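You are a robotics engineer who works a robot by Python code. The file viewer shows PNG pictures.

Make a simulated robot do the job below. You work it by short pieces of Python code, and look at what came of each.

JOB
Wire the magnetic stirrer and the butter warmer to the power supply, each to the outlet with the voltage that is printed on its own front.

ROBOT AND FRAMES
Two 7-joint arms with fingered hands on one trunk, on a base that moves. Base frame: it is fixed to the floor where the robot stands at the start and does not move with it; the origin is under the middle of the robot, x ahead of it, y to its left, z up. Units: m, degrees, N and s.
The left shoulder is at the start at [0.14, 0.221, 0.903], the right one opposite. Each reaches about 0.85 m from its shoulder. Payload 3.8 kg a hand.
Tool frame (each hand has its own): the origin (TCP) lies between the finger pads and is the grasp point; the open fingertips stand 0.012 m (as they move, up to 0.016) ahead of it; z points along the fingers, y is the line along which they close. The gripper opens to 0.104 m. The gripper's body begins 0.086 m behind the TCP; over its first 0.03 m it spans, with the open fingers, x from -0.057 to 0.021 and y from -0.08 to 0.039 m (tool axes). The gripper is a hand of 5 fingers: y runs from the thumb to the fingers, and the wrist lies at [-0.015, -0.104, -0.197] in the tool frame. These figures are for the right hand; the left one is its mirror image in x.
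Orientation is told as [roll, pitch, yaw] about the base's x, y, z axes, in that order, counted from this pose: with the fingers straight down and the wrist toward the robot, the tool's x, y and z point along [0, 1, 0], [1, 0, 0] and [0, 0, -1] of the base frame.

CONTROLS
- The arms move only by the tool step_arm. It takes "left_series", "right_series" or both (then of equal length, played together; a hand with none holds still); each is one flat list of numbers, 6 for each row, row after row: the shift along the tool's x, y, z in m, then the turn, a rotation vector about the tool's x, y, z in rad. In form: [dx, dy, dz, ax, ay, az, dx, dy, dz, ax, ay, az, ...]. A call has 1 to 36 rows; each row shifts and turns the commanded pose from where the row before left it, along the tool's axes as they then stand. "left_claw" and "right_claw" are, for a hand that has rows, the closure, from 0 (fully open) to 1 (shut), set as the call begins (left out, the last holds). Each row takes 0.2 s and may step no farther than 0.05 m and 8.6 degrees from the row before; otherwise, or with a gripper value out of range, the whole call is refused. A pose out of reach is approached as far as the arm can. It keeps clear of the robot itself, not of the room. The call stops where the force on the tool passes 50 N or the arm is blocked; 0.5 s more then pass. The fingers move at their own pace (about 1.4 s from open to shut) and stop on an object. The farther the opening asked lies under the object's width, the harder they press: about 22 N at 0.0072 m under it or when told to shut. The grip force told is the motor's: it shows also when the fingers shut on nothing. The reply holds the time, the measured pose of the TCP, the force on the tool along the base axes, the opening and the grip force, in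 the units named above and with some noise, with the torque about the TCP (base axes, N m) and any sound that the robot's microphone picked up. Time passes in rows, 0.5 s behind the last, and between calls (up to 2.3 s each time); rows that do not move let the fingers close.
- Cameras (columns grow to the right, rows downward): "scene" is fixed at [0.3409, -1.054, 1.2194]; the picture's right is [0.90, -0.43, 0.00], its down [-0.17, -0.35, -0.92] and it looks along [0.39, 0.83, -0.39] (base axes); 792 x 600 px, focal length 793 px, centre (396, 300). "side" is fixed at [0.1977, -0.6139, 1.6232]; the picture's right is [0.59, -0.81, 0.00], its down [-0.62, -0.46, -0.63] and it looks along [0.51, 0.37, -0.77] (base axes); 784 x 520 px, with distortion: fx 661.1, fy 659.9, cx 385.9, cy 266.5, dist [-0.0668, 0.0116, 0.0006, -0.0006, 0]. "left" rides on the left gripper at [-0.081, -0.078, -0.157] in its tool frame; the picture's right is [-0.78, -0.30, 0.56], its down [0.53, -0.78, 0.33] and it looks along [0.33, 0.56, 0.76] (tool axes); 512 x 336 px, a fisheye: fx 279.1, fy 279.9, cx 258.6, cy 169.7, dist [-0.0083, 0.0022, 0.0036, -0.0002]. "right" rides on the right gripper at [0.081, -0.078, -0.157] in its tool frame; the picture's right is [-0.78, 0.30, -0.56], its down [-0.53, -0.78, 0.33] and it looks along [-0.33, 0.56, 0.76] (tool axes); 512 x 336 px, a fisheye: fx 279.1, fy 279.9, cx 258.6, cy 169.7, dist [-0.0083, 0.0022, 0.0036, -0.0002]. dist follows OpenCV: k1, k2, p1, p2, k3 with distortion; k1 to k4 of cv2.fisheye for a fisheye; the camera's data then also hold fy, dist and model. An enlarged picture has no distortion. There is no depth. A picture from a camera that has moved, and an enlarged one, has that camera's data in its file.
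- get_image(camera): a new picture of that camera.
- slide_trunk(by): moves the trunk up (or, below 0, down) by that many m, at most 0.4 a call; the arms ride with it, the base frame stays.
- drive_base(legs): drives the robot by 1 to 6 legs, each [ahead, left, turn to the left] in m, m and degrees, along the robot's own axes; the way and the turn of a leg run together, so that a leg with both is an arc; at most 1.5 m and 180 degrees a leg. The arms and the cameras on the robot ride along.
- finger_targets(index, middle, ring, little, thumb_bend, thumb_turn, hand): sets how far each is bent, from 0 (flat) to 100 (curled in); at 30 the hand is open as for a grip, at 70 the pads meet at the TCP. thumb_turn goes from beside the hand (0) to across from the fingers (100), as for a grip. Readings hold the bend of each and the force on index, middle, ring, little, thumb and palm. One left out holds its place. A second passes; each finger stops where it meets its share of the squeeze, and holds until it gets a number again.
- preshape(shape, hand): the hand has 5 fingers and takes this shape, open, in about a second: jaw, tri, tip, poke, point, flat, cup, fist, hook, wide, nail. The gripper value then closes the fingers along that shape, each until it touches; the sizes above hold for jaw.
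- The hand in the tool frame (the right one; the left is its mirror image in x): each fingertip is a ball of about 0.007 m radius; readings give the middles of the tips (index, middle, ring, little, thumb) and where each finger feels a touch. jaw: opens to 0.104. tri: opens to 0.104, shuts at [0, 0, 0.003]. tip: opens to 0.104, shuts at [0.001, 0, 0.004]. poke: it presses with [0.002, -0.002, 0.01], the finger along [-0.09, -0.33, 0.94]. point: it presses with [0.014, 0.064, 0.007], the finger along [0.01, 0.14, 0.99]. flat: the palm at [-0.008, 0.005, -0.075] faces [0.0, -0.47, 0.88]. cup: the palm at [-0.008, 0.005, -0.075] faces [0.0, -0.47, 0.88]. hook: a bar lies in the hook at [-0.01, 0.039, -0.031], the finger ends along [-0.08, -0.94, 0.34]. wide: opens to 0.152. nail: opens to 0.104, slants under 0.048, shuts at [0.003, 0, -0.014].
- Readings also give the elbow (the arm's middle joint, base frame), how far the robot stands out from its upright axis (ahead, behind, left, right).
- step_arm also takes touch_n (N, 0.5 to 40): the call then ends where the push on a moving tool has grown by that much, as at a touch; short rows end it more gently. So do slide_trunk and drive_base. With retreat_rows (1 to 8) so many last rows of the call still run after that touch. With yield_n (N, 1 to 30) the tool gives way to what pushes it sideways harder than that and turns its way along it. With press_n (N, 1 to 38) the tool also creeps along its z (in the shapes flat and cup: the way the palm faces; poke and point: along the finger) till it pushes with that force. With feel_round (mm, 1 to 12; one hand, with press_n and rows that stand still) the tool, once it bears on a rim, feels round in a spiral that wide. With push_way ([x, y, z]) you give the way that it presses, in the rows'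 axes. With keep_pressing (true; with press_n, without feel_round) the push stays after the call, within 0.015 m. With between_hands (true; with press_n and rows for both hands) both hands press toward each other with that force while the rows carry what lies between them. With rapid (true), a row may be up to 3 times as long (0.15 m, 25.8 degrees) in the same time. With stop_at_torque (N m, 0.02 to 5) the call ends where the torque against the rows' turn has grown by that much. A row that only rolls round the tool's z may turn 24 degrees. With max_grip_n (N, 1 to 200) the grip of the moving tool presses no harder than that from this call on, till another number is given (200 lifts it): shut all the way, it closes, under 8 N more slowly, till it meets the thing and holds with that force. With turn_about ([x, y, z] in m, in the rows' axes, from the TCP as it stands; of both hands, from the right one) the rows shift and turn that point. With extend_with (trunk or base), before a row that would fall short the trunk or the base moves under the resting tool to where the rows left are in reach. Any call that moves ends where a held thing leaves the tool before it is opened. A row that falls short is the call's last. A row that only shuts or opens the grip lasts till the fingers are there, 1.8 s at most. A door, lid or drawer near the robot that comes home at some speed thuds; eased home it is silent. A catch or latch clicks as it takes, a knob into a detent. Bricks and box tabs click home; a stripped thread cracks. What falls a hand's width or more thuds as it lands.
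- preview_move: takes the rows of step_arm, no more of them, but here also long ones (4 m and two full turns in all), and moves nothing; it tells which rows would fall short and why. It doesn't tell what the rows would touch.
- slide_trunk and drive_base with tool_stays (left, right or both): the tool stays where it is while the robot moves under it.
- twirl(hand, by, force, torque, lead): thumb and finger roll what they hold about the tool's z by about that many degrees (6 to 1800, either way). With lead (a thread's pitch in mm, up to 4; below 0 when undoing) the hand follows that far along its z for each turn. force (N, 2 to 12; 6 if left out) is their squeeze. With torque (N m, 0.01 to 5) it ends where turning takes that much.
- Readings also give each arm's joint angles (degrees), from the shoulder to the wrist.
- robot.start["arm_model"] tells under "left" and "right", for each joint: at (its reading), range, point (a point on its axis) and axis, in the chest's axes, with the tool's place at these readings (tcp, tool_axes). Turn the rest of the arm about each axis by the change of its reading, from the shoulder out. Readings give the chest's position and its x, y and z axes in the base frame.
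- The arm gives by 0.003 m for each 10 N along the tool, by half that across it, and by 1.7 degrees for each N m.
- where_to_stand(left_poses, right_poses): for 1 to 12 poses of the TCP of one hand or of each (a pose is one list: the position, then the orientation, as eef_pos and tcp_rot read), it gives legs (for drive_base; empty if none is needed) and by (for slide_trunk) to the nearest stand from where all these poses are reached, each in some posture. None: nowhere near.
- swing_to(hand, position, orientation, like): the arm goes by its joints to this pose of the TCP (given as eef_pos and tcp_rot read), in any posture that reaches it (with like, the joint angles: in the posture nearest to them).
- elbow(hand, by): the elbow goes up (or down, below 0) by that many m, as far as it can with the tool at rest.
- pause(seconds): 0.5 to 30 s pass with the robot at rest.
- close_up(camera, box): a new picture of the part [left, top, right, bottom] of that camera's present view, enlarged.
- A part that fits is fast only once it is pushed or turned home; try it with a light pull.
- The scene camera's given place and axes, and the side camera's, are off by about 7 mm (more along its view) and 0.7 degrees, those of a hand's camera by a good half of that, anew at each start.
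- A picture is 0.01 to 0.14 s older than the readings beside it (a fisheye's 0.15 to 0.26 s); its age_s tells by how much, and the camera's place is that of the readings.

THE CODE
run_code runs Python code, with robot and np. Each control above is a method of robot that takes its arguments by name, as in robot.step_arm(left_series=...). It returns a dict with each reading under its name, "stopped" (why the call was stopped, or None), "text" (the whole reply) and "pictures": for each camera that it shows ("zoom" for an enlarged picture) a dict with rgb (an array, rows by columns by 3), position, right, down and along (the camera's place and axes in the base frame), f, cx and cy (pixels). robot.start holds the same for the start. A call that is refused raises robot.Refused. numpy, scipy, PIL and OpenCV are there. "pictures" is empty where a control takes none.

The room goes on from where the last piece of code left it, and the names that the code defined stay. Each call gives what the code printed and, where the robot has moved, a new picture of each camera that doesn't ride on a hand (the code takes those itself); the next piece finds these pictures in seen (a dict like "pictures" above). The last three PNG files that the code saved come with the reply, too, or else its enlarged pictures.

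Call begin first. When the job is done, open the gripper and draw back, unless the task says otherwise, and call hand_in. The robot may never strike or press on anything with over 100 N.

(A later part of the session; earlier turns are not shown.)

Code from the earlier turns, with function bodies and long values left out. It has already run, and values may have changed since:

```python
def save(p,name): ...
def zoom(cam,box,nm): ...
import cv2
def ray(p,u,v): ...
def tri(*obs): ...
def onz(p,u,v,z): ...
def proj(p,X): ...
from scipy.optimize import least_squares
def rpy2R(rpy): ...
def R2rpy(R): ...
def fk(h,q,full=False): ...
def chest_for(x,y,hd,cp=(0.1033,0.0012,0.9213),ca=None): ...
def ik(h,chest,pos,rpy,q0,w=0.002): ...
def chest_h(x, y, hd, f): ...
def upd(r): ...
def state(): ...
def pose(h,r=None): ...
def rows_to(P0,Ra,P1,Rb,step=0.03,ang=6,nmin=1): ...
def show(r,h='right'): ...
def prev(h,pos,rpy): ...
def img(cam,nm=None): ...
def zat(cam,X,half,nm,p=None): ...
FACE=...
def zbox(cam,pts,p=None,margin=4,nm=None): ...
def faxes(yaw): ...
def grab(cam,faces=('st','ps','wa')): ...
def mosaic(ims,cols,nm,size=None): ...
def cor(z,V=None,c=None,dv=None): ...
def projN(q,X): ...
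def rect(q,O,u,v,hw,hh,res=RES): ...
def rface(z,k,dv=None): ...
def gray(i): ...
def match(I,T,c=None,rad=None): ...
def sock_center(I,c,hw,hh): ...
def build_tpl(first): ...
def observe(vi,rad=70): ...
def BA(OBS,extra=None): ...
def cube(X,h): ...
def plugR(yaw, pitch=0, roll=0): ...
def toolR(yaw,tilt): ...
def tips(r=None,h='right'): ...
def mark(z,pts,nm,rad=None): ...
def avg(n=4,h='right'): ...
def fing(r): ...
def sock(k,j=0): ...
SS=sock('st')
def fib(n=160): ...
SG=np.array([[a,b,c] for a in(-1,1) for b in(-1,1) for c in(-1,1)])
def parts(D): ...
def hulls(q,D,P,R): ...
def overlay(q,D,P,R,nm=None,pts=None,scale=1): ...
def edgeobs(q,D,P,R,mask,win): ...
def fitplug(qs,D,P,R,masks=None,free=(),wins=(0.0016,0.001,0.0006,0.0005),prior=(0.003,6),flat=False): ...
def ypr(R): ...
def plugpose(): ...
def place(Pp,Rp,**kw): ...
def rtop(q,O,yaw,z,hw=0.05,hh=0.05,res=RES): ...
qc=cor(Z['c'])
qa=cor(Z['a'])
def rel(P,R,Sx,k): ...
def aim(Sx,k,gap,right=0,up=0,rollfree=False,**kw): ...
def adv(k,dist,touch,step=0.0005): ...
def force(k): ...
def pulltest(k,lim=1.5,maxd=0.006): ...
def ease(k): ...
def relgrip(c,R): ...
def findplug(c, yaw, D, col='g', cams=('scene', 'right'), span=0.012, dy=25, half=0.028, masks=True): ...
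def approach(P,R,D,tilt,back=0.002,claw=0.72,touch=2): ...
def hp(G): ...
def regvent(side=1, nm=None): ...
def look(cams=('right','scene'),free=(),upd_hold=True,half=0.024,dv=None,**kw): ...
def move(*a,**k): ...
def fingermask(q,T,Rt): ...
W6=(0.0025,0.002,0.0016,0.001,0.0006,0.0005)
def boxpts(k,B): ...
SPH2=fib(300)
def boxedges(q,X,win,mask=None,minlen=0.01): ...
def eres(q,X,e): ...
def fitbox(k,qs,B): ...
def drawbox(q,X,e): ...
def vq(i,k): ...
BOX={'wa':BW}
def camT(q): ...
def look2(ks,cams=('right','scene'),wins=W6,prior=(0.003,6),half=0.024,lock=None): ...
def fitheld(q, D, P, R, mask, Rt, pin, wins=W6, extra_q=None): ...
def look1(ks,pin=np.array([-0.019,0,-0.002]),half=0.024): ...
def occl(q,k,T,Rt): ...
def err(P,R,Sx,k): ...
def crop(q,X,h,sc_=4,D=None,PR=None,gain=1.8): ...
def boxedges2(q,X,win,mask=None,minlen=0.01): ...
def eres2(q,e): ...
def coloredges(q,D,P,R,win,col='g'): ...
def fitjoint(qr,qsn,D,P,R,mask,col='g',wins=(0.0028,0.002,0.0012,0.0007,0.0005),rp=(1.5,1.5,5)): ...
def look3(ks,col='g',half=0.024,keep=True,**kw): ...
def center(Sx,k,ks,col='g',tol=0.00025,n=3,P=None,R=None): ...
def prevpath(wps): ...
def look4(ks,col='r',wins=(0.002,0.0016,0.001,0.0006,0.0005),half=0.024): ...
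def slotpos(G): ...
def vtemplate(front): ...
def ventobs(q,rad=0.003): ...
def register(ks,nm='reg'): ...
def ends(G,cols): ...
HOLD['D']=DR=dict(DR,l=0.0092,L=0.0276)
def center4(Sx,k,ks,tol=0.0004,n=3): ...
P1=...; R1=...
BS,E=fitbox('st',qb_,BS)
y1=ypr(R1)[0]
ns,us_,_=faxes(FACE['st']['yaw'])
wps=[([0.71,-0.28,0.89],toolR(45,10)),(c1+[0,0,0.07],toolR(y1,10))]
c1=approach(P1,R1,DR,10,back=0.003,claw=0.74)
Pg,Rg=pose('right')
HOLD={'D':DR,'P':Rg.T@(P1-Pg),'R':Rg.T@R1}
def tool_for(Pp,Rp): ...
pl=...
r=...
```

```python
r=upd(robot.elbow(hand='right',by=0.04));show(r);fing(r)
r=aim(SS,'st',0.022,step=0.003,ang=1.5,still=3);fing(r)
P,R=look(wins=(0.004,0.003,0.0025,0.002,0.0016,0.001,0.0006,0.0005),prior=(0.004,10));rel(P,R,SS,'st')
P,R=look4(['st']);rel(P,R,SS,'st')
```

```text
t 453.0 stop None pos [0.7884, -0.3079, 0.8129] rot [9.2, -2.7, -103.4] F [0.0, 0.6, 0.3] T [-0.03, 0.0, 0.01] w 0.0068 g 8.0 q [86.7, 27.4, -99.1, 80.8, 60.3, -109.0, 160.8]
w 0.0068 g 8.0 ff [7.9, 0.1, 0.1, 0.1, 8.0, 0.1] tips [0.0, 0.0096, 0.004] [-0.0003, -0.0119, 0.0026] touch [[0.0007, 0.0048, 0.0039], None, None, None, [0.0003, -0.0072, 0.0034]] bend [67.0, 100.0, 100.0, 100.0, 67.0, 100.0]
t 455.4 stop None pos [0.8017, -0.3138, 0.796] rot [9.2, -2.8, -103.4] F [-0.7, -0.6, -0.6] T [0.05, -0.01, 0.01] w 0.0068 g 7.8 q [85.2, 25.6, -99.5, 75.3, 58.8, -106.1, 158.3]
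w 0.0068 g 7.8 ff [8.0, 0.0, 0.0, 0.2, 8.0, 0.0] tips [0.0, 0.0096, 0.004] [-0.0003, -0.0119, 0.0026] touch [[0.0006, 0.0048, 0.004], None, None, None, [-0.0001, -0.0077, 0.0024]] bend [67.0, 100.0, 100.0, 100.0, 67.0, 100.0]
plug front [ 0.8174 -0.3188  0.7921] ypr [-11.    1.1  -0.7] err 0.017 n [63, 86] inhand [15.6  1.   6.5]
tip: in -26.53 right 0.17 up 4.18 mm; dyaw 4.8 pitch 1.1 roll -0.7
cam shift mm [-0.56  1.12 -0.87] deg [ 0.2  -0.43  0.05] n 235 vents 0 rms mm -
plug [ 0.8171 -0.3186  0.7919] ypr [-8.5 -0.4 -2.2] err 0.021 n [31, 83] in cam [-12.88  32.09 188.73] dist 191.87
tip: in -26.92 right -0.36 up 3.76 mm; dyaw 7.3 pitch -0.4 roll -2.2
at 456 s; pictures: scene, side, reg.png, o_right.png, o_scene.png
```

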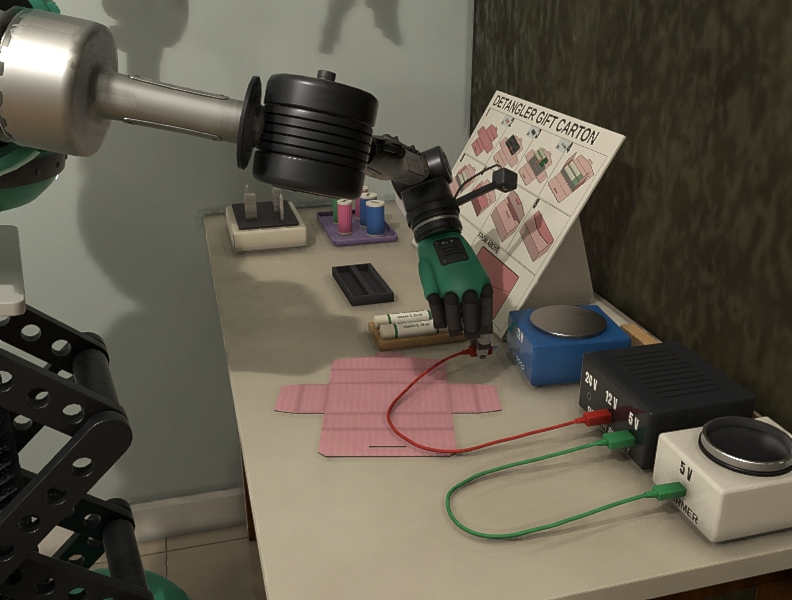

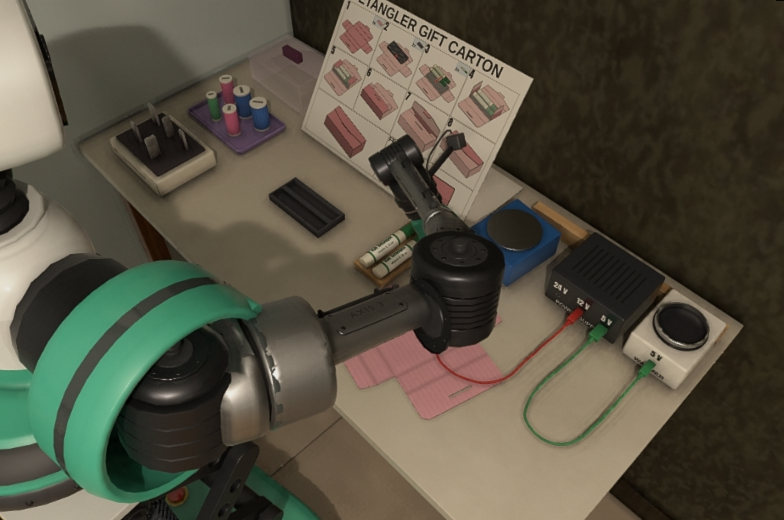

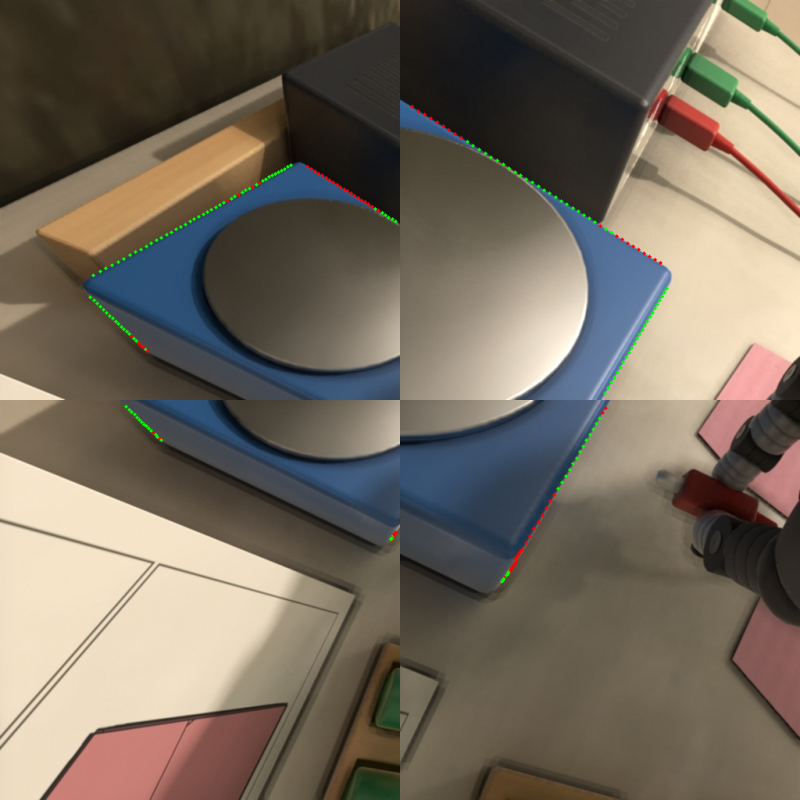

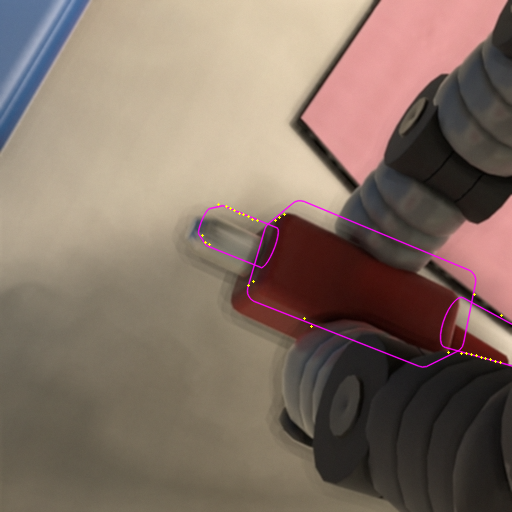

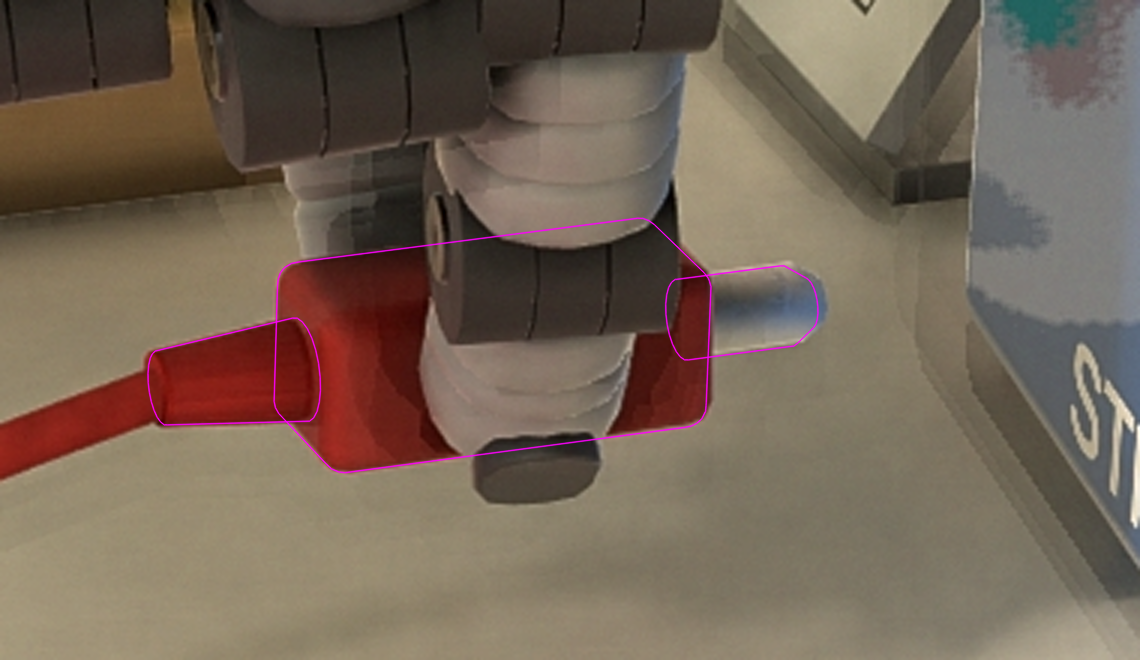

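```python
zsc=cor(zbox('scene',list(boxpts('st',BS)[::97]),margin=8));zsi=cor(zbox('side',list(boxpts('st',BS)[::97]),margin=8))
qb2=[vq(i,'st') for i in(0,1,5,6,8,9,10)]+[qc,qa,zsc,zsi]
def boxpts_y(k,B,yaw,dn=0):
    n,u,v=faxes(yaw);O=FACE[k]['O'];c,W,L,top,bot,rr=B
    X=((SG*np.array([L/2-rr,W/2-rr,(top+bot)/2-rr]))[:,None,:]+SPH2[None]*rr).reshape(-1,3)+np.array([L/2+dn,c,(bot-top)/2])
    return O+X@np.array([n,u,v])
x=np.r_[0,0.105,0.120,0.0304,0.0247,np.radians(-15.8)/20,0]
mk=lambda x:boxpts_y('st',np.r_[x[:5],0.0039],np.degrees(x[5]*20),x[6])
for win in(0.003,0.002,0.001,0.0007):
    E=[boxedges(q,mk(x),win) for q in qb2]
    s=least_squares(lambda b:np.concatenate([eres(q,mk(b),e) for q,e in zip(qb2,E)]),x,x_scale=0.001,loss='cauchy',f_scale=max(1,win/0.001));x=s.x
print(x[:5]*1000,np.degrees(x[5]*20),x[6]*1000,np.median(np.abs(s.fun))*0.15,[round(float(np.median(np.abs(eres(q,mk(x),e))))*0.15,2) for q,e in zip(qb2,E)])
xs=x.copy()
mosaic([drawbox(q,mk(x),e) for q,e in list(zip(qb2,E))[-2:]],2,'m')
```

```text
[  0.1867 104.8888 120.1058  30.463   24.9113] -15.907801383329467 0.10064596169018394 0.09948509216742253 [0.1, 0.07, 0.08, 0.21, 0.1, 0.08, 0.12, 0.17, 0.1, 0.06, 0.07]
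at 456 s; pictures: m.png
```

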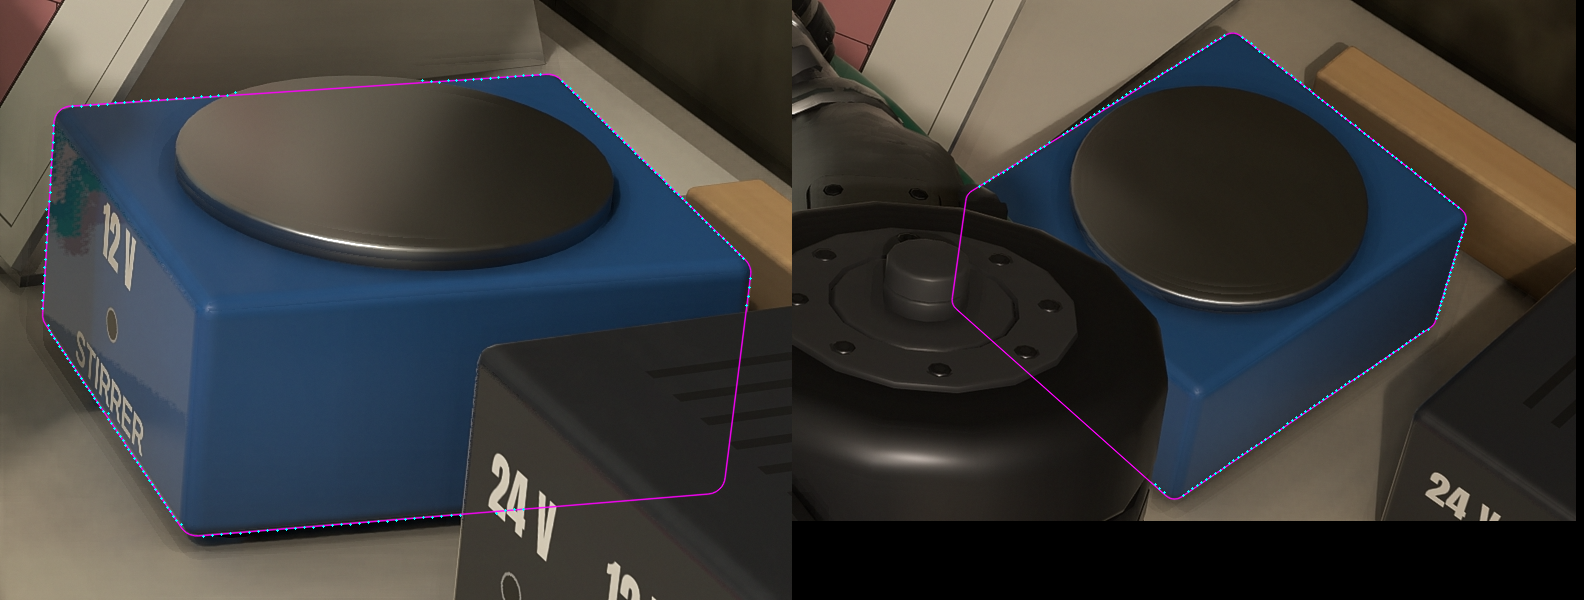

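```python
BOX['st']=np.r_[xs[:5],0.0039]
_fm2=fingermask
def platemask(q):
    n,u,v=faxes(FACE['st']['yaw']);th=np.linspace(0,2*np.pi,40);C=FACE['st']['O']+n*0.060
    X=np.vstack([C+np.outer(np.cos(th),n)*0.049+np.outer(np.sin(th),u)*0.049+[0,0,h] for h in(0.0305,0.041)]);X=X[(X-q['position'])@q['along']>0.02]
    m=np.zeros(q['rgb'].shape[:2],np.uint8)
    if len(X)>3:cv2.fillConvexPoly(m,cv2.convexHull(np.clip(projN(q,X),-9000,9000).astype(np.int32)),1)
    return m
def hullmask(q,X,d=15):
    X=X[(X-q['position'])@q['along']>0.02];m=np.zeros(q['rgb'].shape[:2],np.uint8)
    cv2.fillConvexPoly(m,cv2.convexHull(np.clip(projN(q,X),-9000,9000).astype(np.int32)),1);return cv2.dilate(m,np.ones((d,d),np.uint8))
def register(ks,nm='reg'):
    zs=[]
    for bx in([0,20,160,180],[130,10,290,170],[0,176,160,336],[130,176,290,336]):
        z=robot.close_up(camera='right',box=[float(x) for x in bx])['pictures']['zoom'];z['cam']='right';zs.append(z)
    XS={k:boxpts(k,BOX[k]) for k in ks};x=np.zeros(6);Pt,Rt=pose('right');T=tips();ms=[]
    for z in zs:
        q=cor(z);m=fingermask(q,T,Rt)|platemask(q);ms.append({'st':m,'ps':m|hullmask(q,XS['st'],25)})
    for win in(0.003,0.002,0.001,0.0007):
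        E=[sum([boxedges2(cor(z,dv=x),XS[k],win,m[k]) for k in ks],[]) for z,m in zip(zs,ms)]
        s=least_squares(lambda x:np.concatenate([eres2(cor(z,dv=x),e)*0.4 for z,e in zip(zs,E)]+[x[:3]/0.001,x[3:]/np.radians(0.2)]),x,x_scale=0.001,loss='cauchy',f_scale=max(0.7,win/0.0007));x=s.x
    print('cam shift mm',(x[:3]*1e3).round(2),'deg',np.degrees(x[3:]).round(2),'n',sum(map(len,E)),'med',round(np.median(np.abs(s.fun))*0.15/0.4,3))
    ims=[]
    for z,e in zip(zs,E):
        q=cor(z,dv=x);I=np.asarray(q['rgb']).astype(np.uint8).copy();rr=eres2(q,e)
        for o,r_ in zip(e,rr):cv2.circle(I,(int(round(o[2][0])),int(round(o[2][1]))),2,(0,255,0) if abs(r_)<1.3 else (255,0,0),-1)
        ims.append(I)
    mosaic(ims,2,nm,(450,450));return x
HOLD.pop('Pc');Pt,Rt=pose('right');HOLD.update(P=Rt.T@(np.array([0.8174,-0.3188,0.7921])-Pt),R=Rt.T@plugR(-11,1.1,-0.7))
P,R=look4(['st','ps'],wins=(0.003,0.0025,0.002,0.0016,0.001,0.0006,0.0005));rel(P,R,SS,'st')
```

```text
cam shift mm [-0.04  1.24 -0.57] deg [ 0.18 -0.26 -0.02] n 306 med 0.118
plug [ 0.8184 -0.317   0.7911] ypr [-11.    1.1  -1.7] err 0.024 n [69, 86] in cam [-14.83  33.5  188.59] dist 192.11
tip: in -26.04 right -1.82 up 3.13 mm; dyaw 4.8 pitch 1.1 roll -1.7
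at 457 s; pictures: scene, side, reg.png, o_right.png, o_scene.png
```

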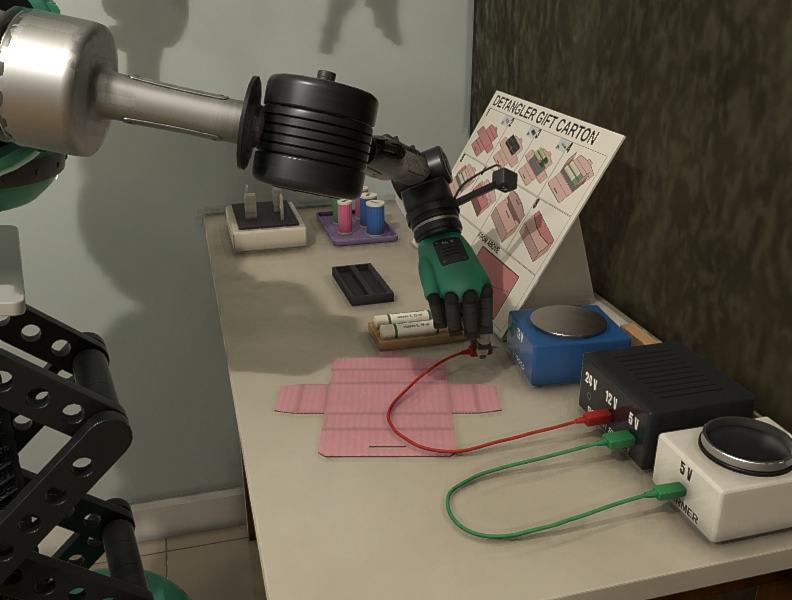

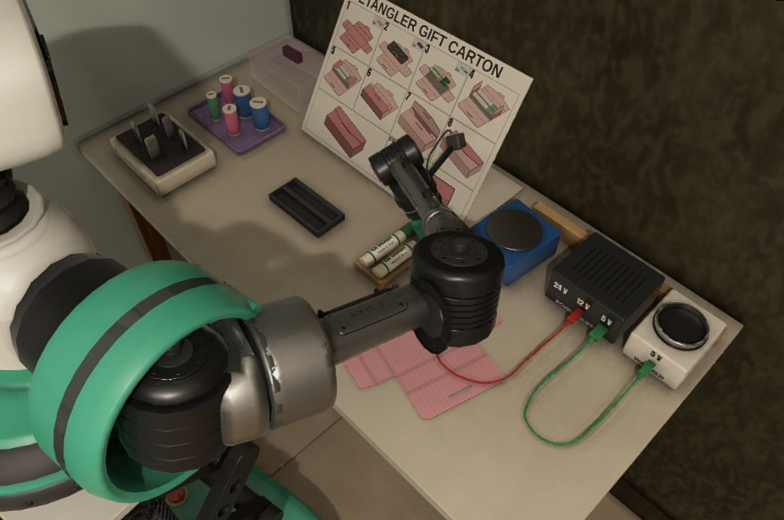

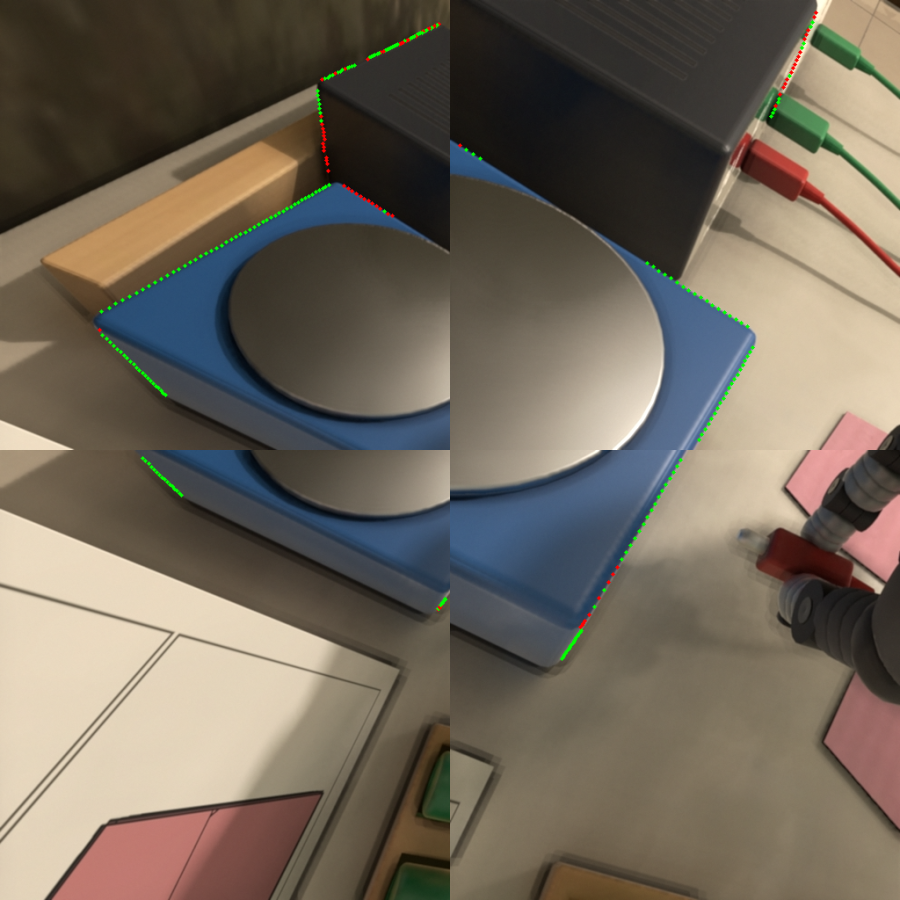

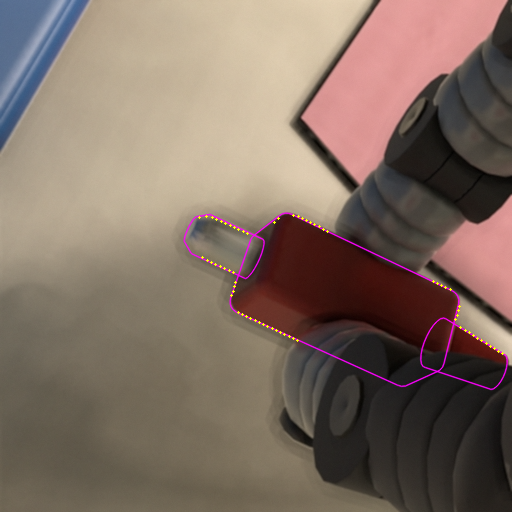

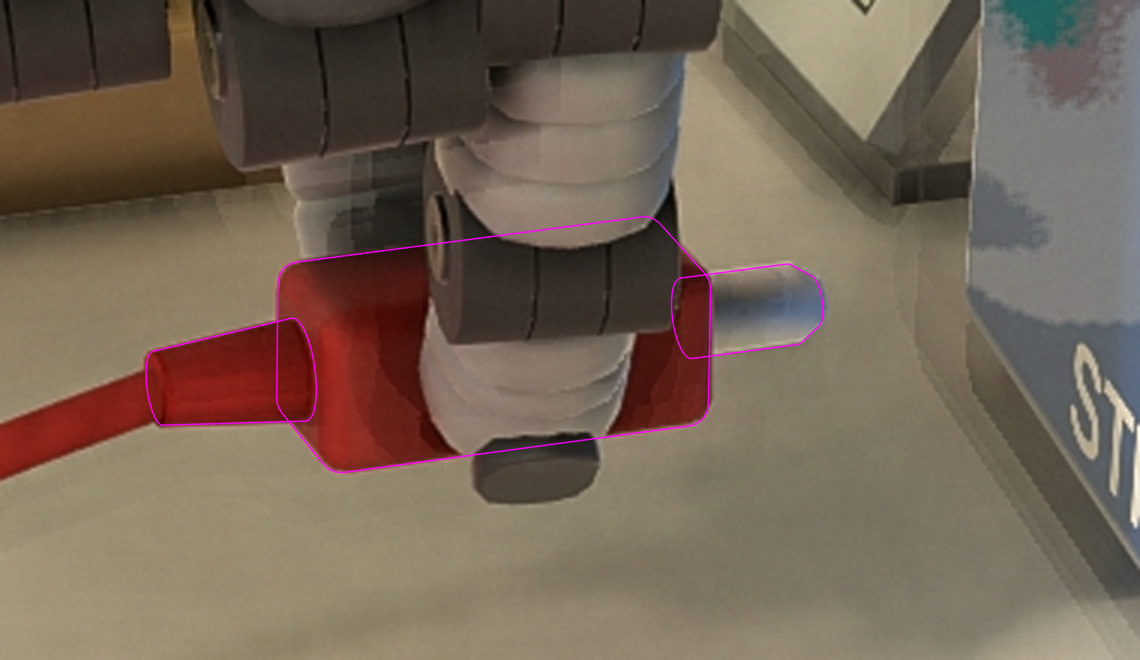

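```python
print(state())
```

```text
{'stopped': None, 'text': 'clock: 457.5\nleft_eef_pos: [0.6501, 0.1008, 1.3585]\nleft_tcp_rot: [-0.1, -0.1, 0.1]\nleft_wrist_force: [-0.7, 0.4, 0.7]\nleft_mean force: [0.18, -0.27, -0.15]\nleft_torque: [-0.01, -0.01, -0.01]\nleft_width: 0.1037\nleft_grasp_force: 0.1\nleft_shape: jaw\nleft_bend: [30.0, 30.0, 30.0, 30.0, 30.0, 97.0]\nleft_finger forces: [0.0, 0.0, 0.1, 0.1, 0.1, 0.0]\nleft_fingertips: [[-0.0054, 0.0578, 0.0028], [0.0113, 0.0589, 0.0036], [0.028, 0.0595, -0.0002], [0.0434, 0.0578, -0.0188], [0.0003, -0.0598, 0.0019]]\nleft_joint angles: [140.6, 46.2, -68.7, 91.7, 95.2, -115.2, 47.5]\nleft_elbow: [0.455, 0.3147, 1.3077]\nright_eef_pos: [0.8017, -0.3139, 0.796]\nright_tcp_rot: [9.3, -2.8, -103.4]\nright_wrist_force: [-0.6, 0.7, 1.2]\nright_mean force: [0.37, -0.07, -0.08]\nright_torque: [0.02, 0.0, -0.04]\nright_width: 0.0068\nright_grasp_force: 7.4\nright_shape: tip\nright_bend: [67.0, 100.0, 100.0, 100.0, 67.0, 100.0]\nright_finger forces: [8.0, 0.1, 0.0, 0.1, 8.0, 0.0]\nright_fingertips: [[0.0, 0.0096, 0.004], [-0.0085, -0.0018, -0.0593], [-0.0254, -0.0041, -0.0646], [-0.0372, -0.0057, -0.0707], [-0.0003, -0.0119, 0.0026]]\nright_touch: [[0.0012, 0.0046, 0.0043], -, -, -, [0.0008, -0.007, 0.0035]]\nright_joint angles: [85.2, 25.6, -99.5, 75.3, 58.8, -106.1, 158.3]\nright_elbow: [0.5677, -0.4221, 1.0838]\ntrunk travel left (down, up): [-0.227, 0.229]\nrobot x, y, heading: [0.2512, -0.1005, 0.1]\nstands out: [0.586, 0.393, 0.489, 0.393]\nchest position: [0.2586, -0.099, 1.1567]\nchest axes: [[0.9905, -0.0002, -0.1373], [0.0001, 1.0, 0.0], [0.1373, 0.0, 0.9905]]', 'clock': 457.5, 'left_eef_pos': [0.6501, 0.1008, 1.3585], 'left_tcp_rot': [-0.1, -0.1, 0.1], 'left_wrist_force': [-0.7, 0.4, 0.7], 'left_mean force': [0.18, -0.27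, -0.15], 'left_torque': [-0.01, -0.01, -0.01], 'left_width': 0.1037, 'left_grasp_force': 0.1, 'left_shape': 'jaw', 'left_bend': [30.0, 30.0, 30.0, 30.0, 30.0, 97.0], 'left_finger forces': [0.0, 0.0, 0.1, 0.1, 0.1, 0.0], 'left_fingertips': [[-0.0054, 0.0578, 0.0028], [0.0113, 0.0589, 0.0036], [0.028, 0.0595, -0.0002], [0.0434, 0.0578, -0.0188], [0.0003, -0.0598, 0.0019]], 'left_joint angles': [140.6, 46.2, -68.7, 91.7, 95.2, -115.2, 47.5], 'left_elbow': [0.455, 0.3147, 1.3077], 'right_eef_pos': [0.8017, -0.3139, 0.796], 'right_tcp_rot': [9.3, -2.8, -103.4], 'right_wrist_force': [-0.6, 0.7, 1.2], 'right_mean force': [0.37, -0.07, -0.08], 'right_torque': [0.02, 0.0, -0.04], 'right_width': 0.0068, 'right_grasp_force': 7.4, 'right_shape': 'tip', 'right_bend': [67.0, 100.0, 100.0, 100.0, 67.0, 100.0], 'right_finger forces': [8.0, 0.1, 0.0, 0.1, 8.0, 0.0], 'right_fingertips': [[0.0, 0.0096, 0.004], [-0.0085, -0.0018, -0.0593], [-0.0254, -0.0041, -0.0646], [-0.0372, -0.0057, -0.0707], [-0.0003, -0.0119, 0.0026]], 'right_touch': [[0.0012, 0.0046, 0.0043], None, None, None, [0.0008, -0.007, 0.0035]], 'right_joint angles': [85.2, 25.6, -99.5, 75.3, 58.8, -106.1, 158.3], 'right_elbow': [0.5677, -0.4221, 1.0838], 'trunk travel left (down, up)': [-0.227, 0.229], 'robot x, y, heading': [0.2512, -0.1005, 0.1], 'stands out': [0.586, 0.393, 0.489, 0.393], 'chest position': [0.2586, -0.099, 1.1567], 'chest axes': [[0.9905, -0.0002, -0.1373], [0.0001, 1.0, 0.0], [0.1373, 0.0, 0.9905]], 'pictures': {}}
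at 457 s; pictures: scene, side
```

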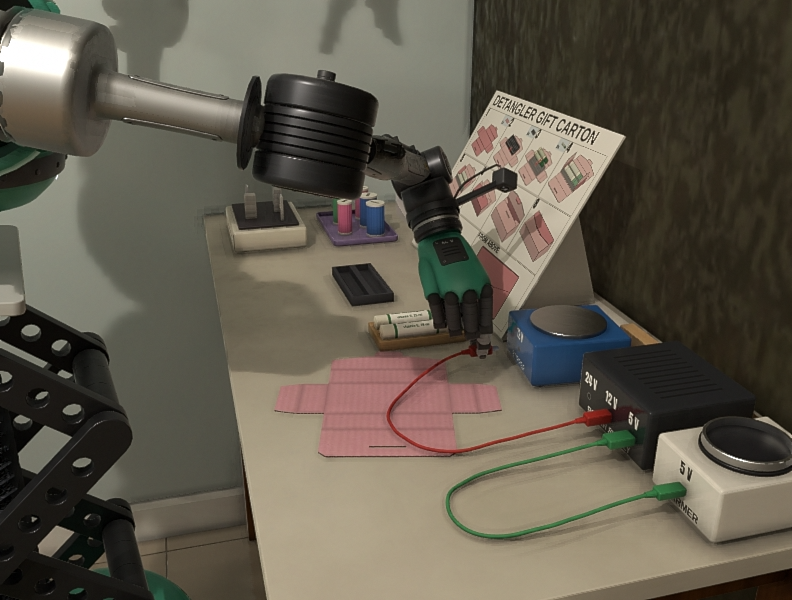

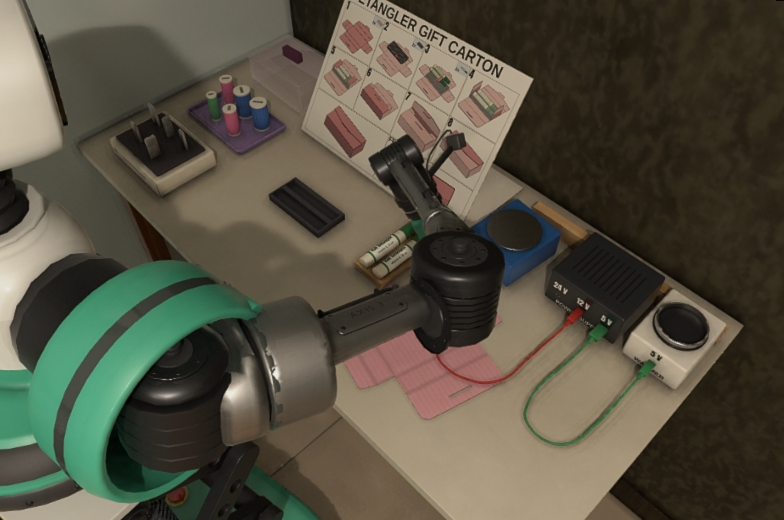

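```python
r=aim(SS,'st',0.012,rollfree=True,step=0.002,ang=1,still=3)
P,R=look4(['st','ps']);rel(P,R,SS,'st')
print(state()['right_joint angles'])
```

```text
t 459.7 stop None pos [0.8158, -0.3172, 0.7933] rot [8.2, -2.7, -108.1] F [-0.5, 0.3, -0.2] T [0.01, 0.04, 0.03] w 0.0068 g 7.4 q [85.4, 21.8, -99.7, 66.4, 61.6, -105.7, 157.5]
cam shift mm [-0.85  1.11  0.01] deg [ 0.05  0.22 -0.1 ] n 377 med 0.12
plug [ 0.8318 -0.3216  0.7875] ypr [-15.9   0.2  -1.5] err 0.011 n [63, 96] in cam [-15.19  33.37 189.04] dist 192.56
tip: in -11.90 right -0.34 up -0.53 mm; dyaw -0.0 pitch 0.2 roll -1.5
[85.4, 21.8, -99.7, 66.4, 61.6, -105.7, 157.5]
at 461 s; pictures: scene, side, reg.png, o_right.png, o_scene.png
```

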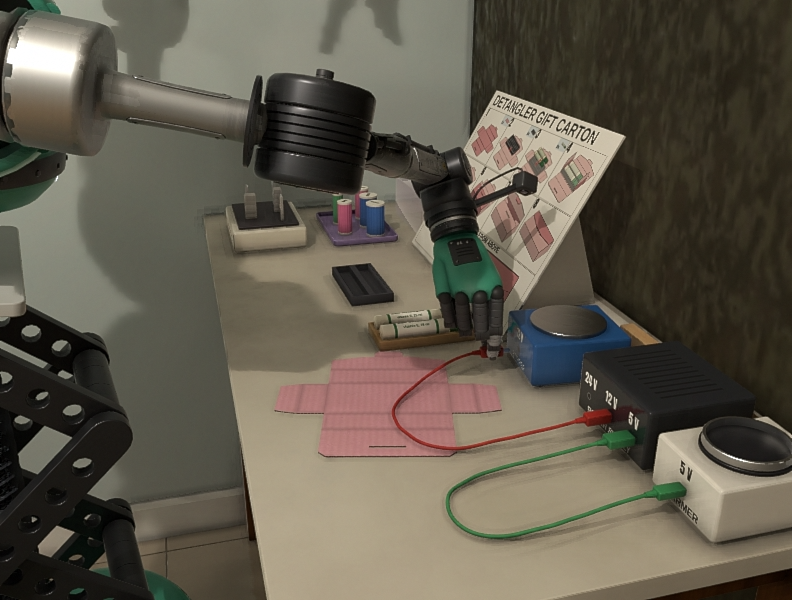

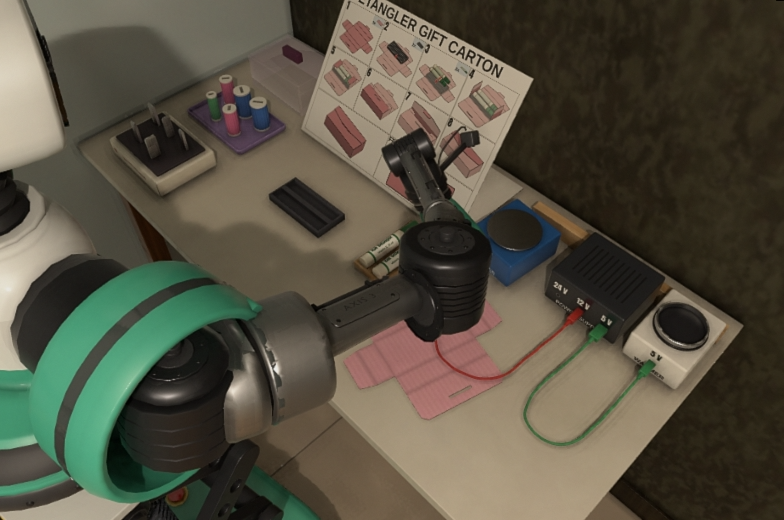

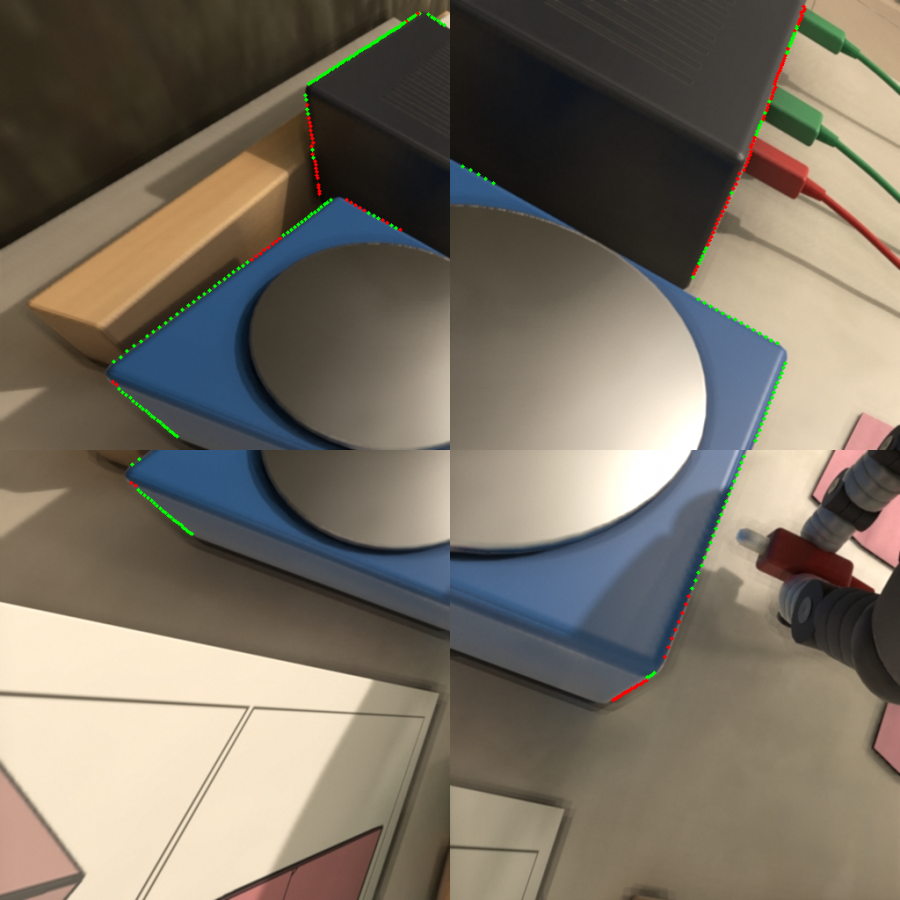

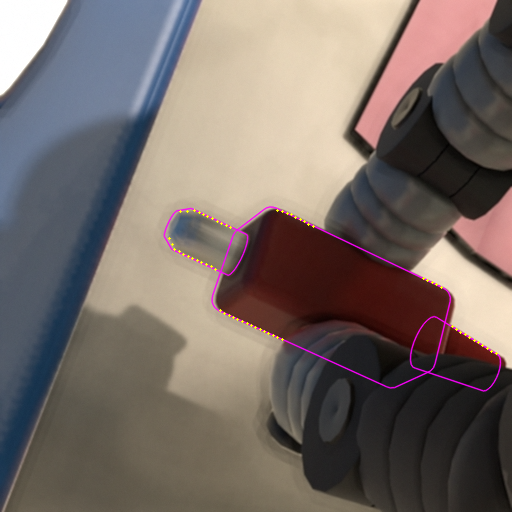

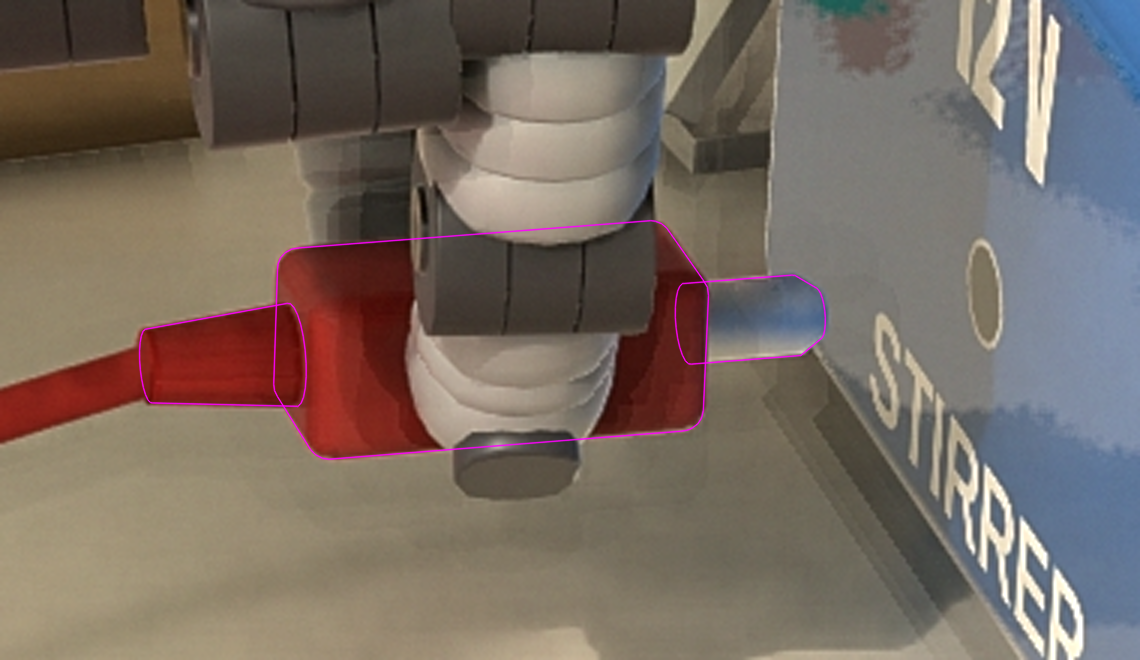

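```python
r=move('right',d=ns*0.009-err(P,R,SS,'st')*0.8,step=0.0015,still=3)
P,R=center4(SS,'st',['st','ps'])
```

```text
t 462.8 stop None pos [0.8241, -0.3202, 0.7938] rot [8.2, -2.7, -108.1] F [-0.5, -0.2, -0.9] T [0.0, 0.02, -0.03] w 0.0068 g 7.9 q [85.5, 20.7, -99.5, 63.4, 61.3, -105.1, 155.7]
cam shift mm [-0.5   1.14 -0.3 ] deg [-0.21  0.02 -0.15] n 380 med 0.113
plug [ 0.8405 -0.324   0.7886] ypr [-15.7   0.3  -2.2] err 0.012 n [51, 91] in cam [-15.12  33.39 188.82] dist 192.35
tip: in -2.89 right -0.40 up 0.57 mm; dyaw 0.1 pitch 0.3 roll -2.2
cam shift mm [-0.37  1.15 -0.32] deg [-0.22  0.05 -0.15] n 379 med 0.122
plug [ 0.8406 -0.3241  0.7881] ypr [-15.8   0.3  -1.6] err 0.01 n [51, 91] in cam [-15.09  33.37 188.88] dist 192.39
tip: in -2.71 right -0.38 up 0.08 mm; dyaw 0.0 pitch 0.3 roll -1.6
at 465 s; pictures: scene, side, reg.png, o_right.png, o_scene.png
```

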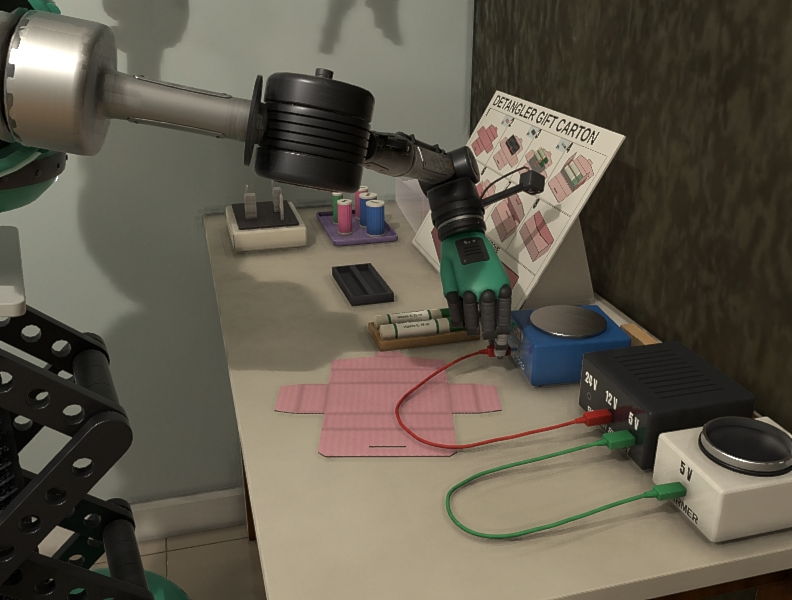

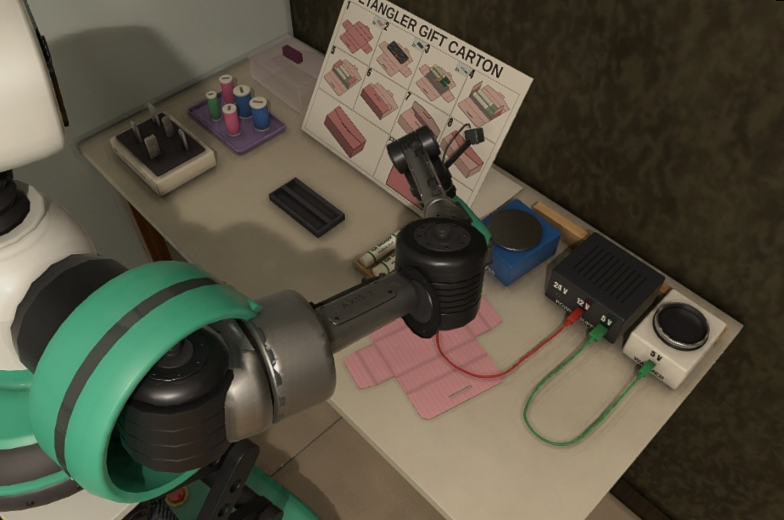

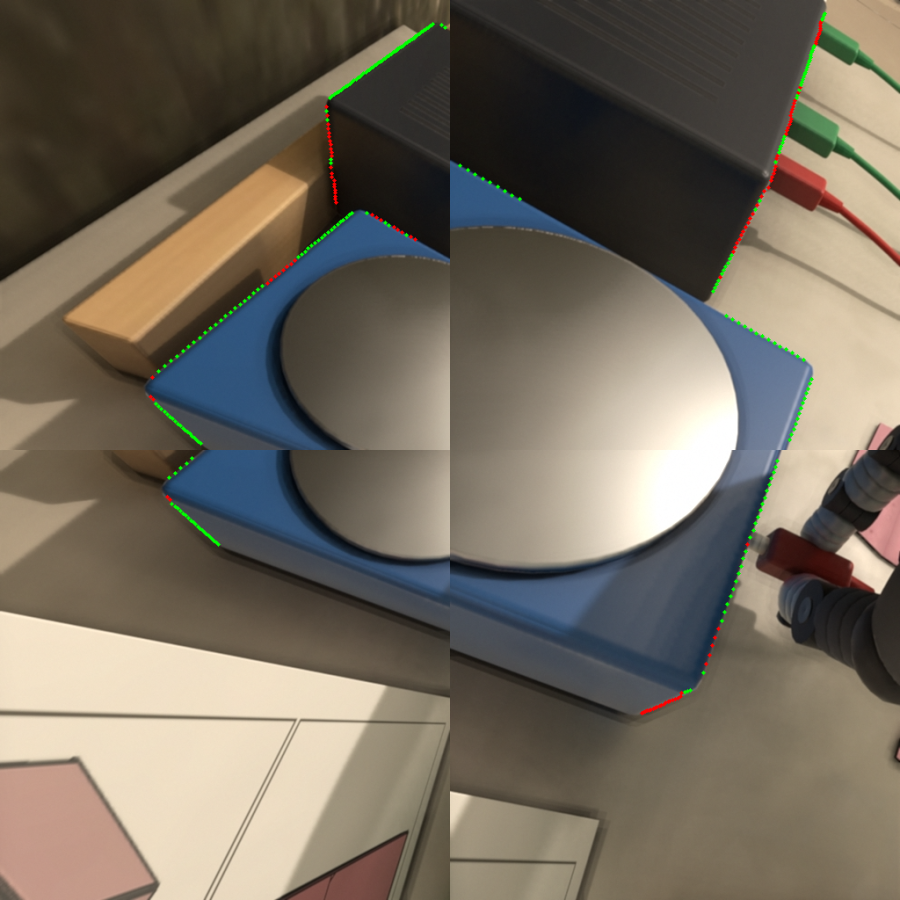

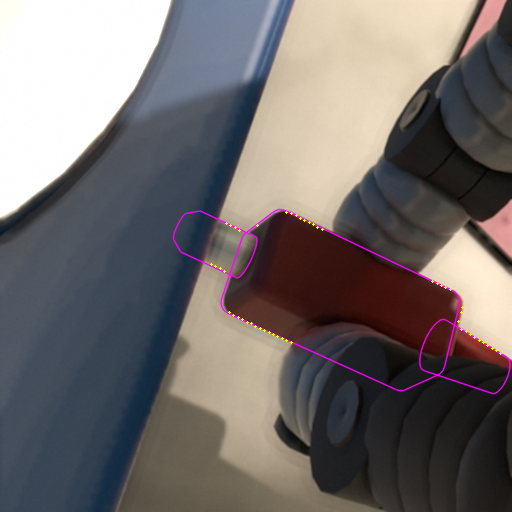

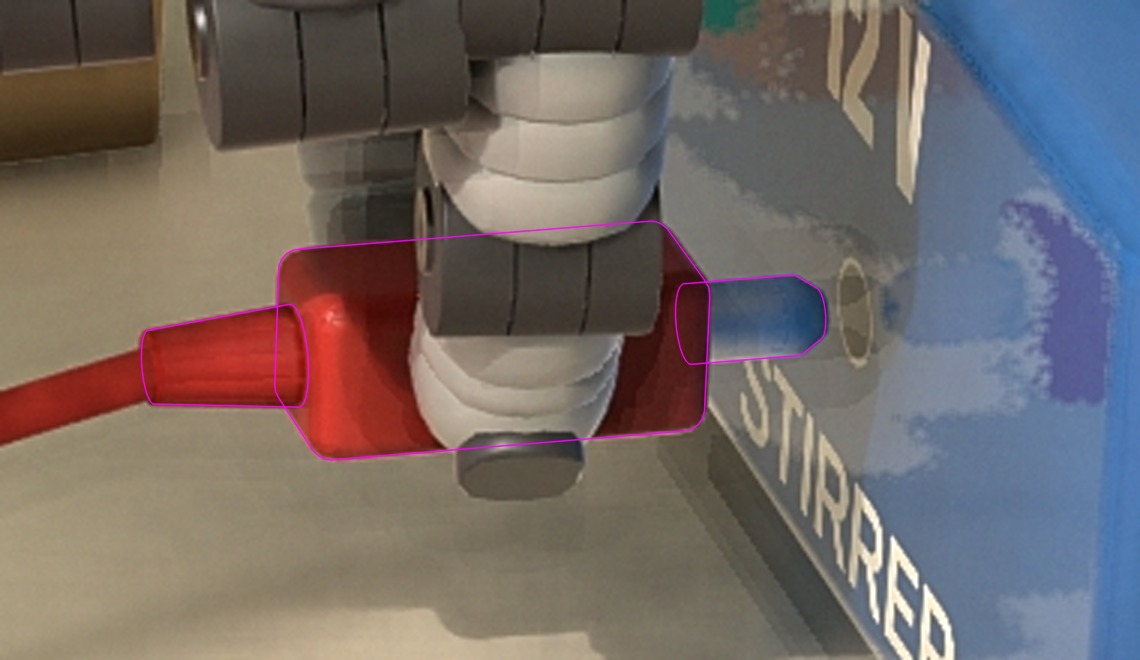

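```python
STREF=robot.close_up(camera='scene',box=[490,285,650,405])['pictures']['zoom']
r=adv('st',0.008,3,step=0.0004)
P,R=look4(['st','ps']);rel(P,R,SS,'st')
```

```text
t 468.5 stop stopped in row 17 (right hand): the force on the tool changed by as much as was asked; the commanded pose now lies on the row's line, as far along as the tool got pos [0.8282, -0.3225, 0.7942] rot [8.3, -2.8, -108.0] F [-1.3, 0.5, 0.3] T [-0.01, 0.02, 0.01] w 0.0067 g 8.1 q [85.4, 20.0, -99.4, 61.6, 61.0, -104.5, 154.6]
moved in 4.4 right 1.0 up 0.9 | F in -1.8 right -0.1 up 0.5
w 0.0067 g 8.0 ff [7.8, 0.0, 0.0, 0.0, 7.9, 0.0] tips [0.0, 0.0096, 0.004] [-0.0003, -0.0119, 0.0026] touch [[0.001, 0.0063, 0.0036], None, None, None, [0.0002, -0.0055, 0.0025]] bend [67.0, 100.0, 100.0, 100.0, 68.0, 100.0]
cam shift mm [-0.54  2.15 -0.07] deg [-0.06  0.09 -0.1 ] n 383 med 0.118
plug [ 0.8448 -0.3258  0.7881] ypr [-14.1   0.9  -1.8] err 0.012 n [41, 89] in cam [-14.62  33.78 188.59] dist 192.15
tip: in 1.72 right -0.08 up 0.10 mm; dyaw 1.7 pitch 0.9 roll -1.8
at 470 s; pictures: scene, side, reg.png, o_right.png, o_scene.png
```

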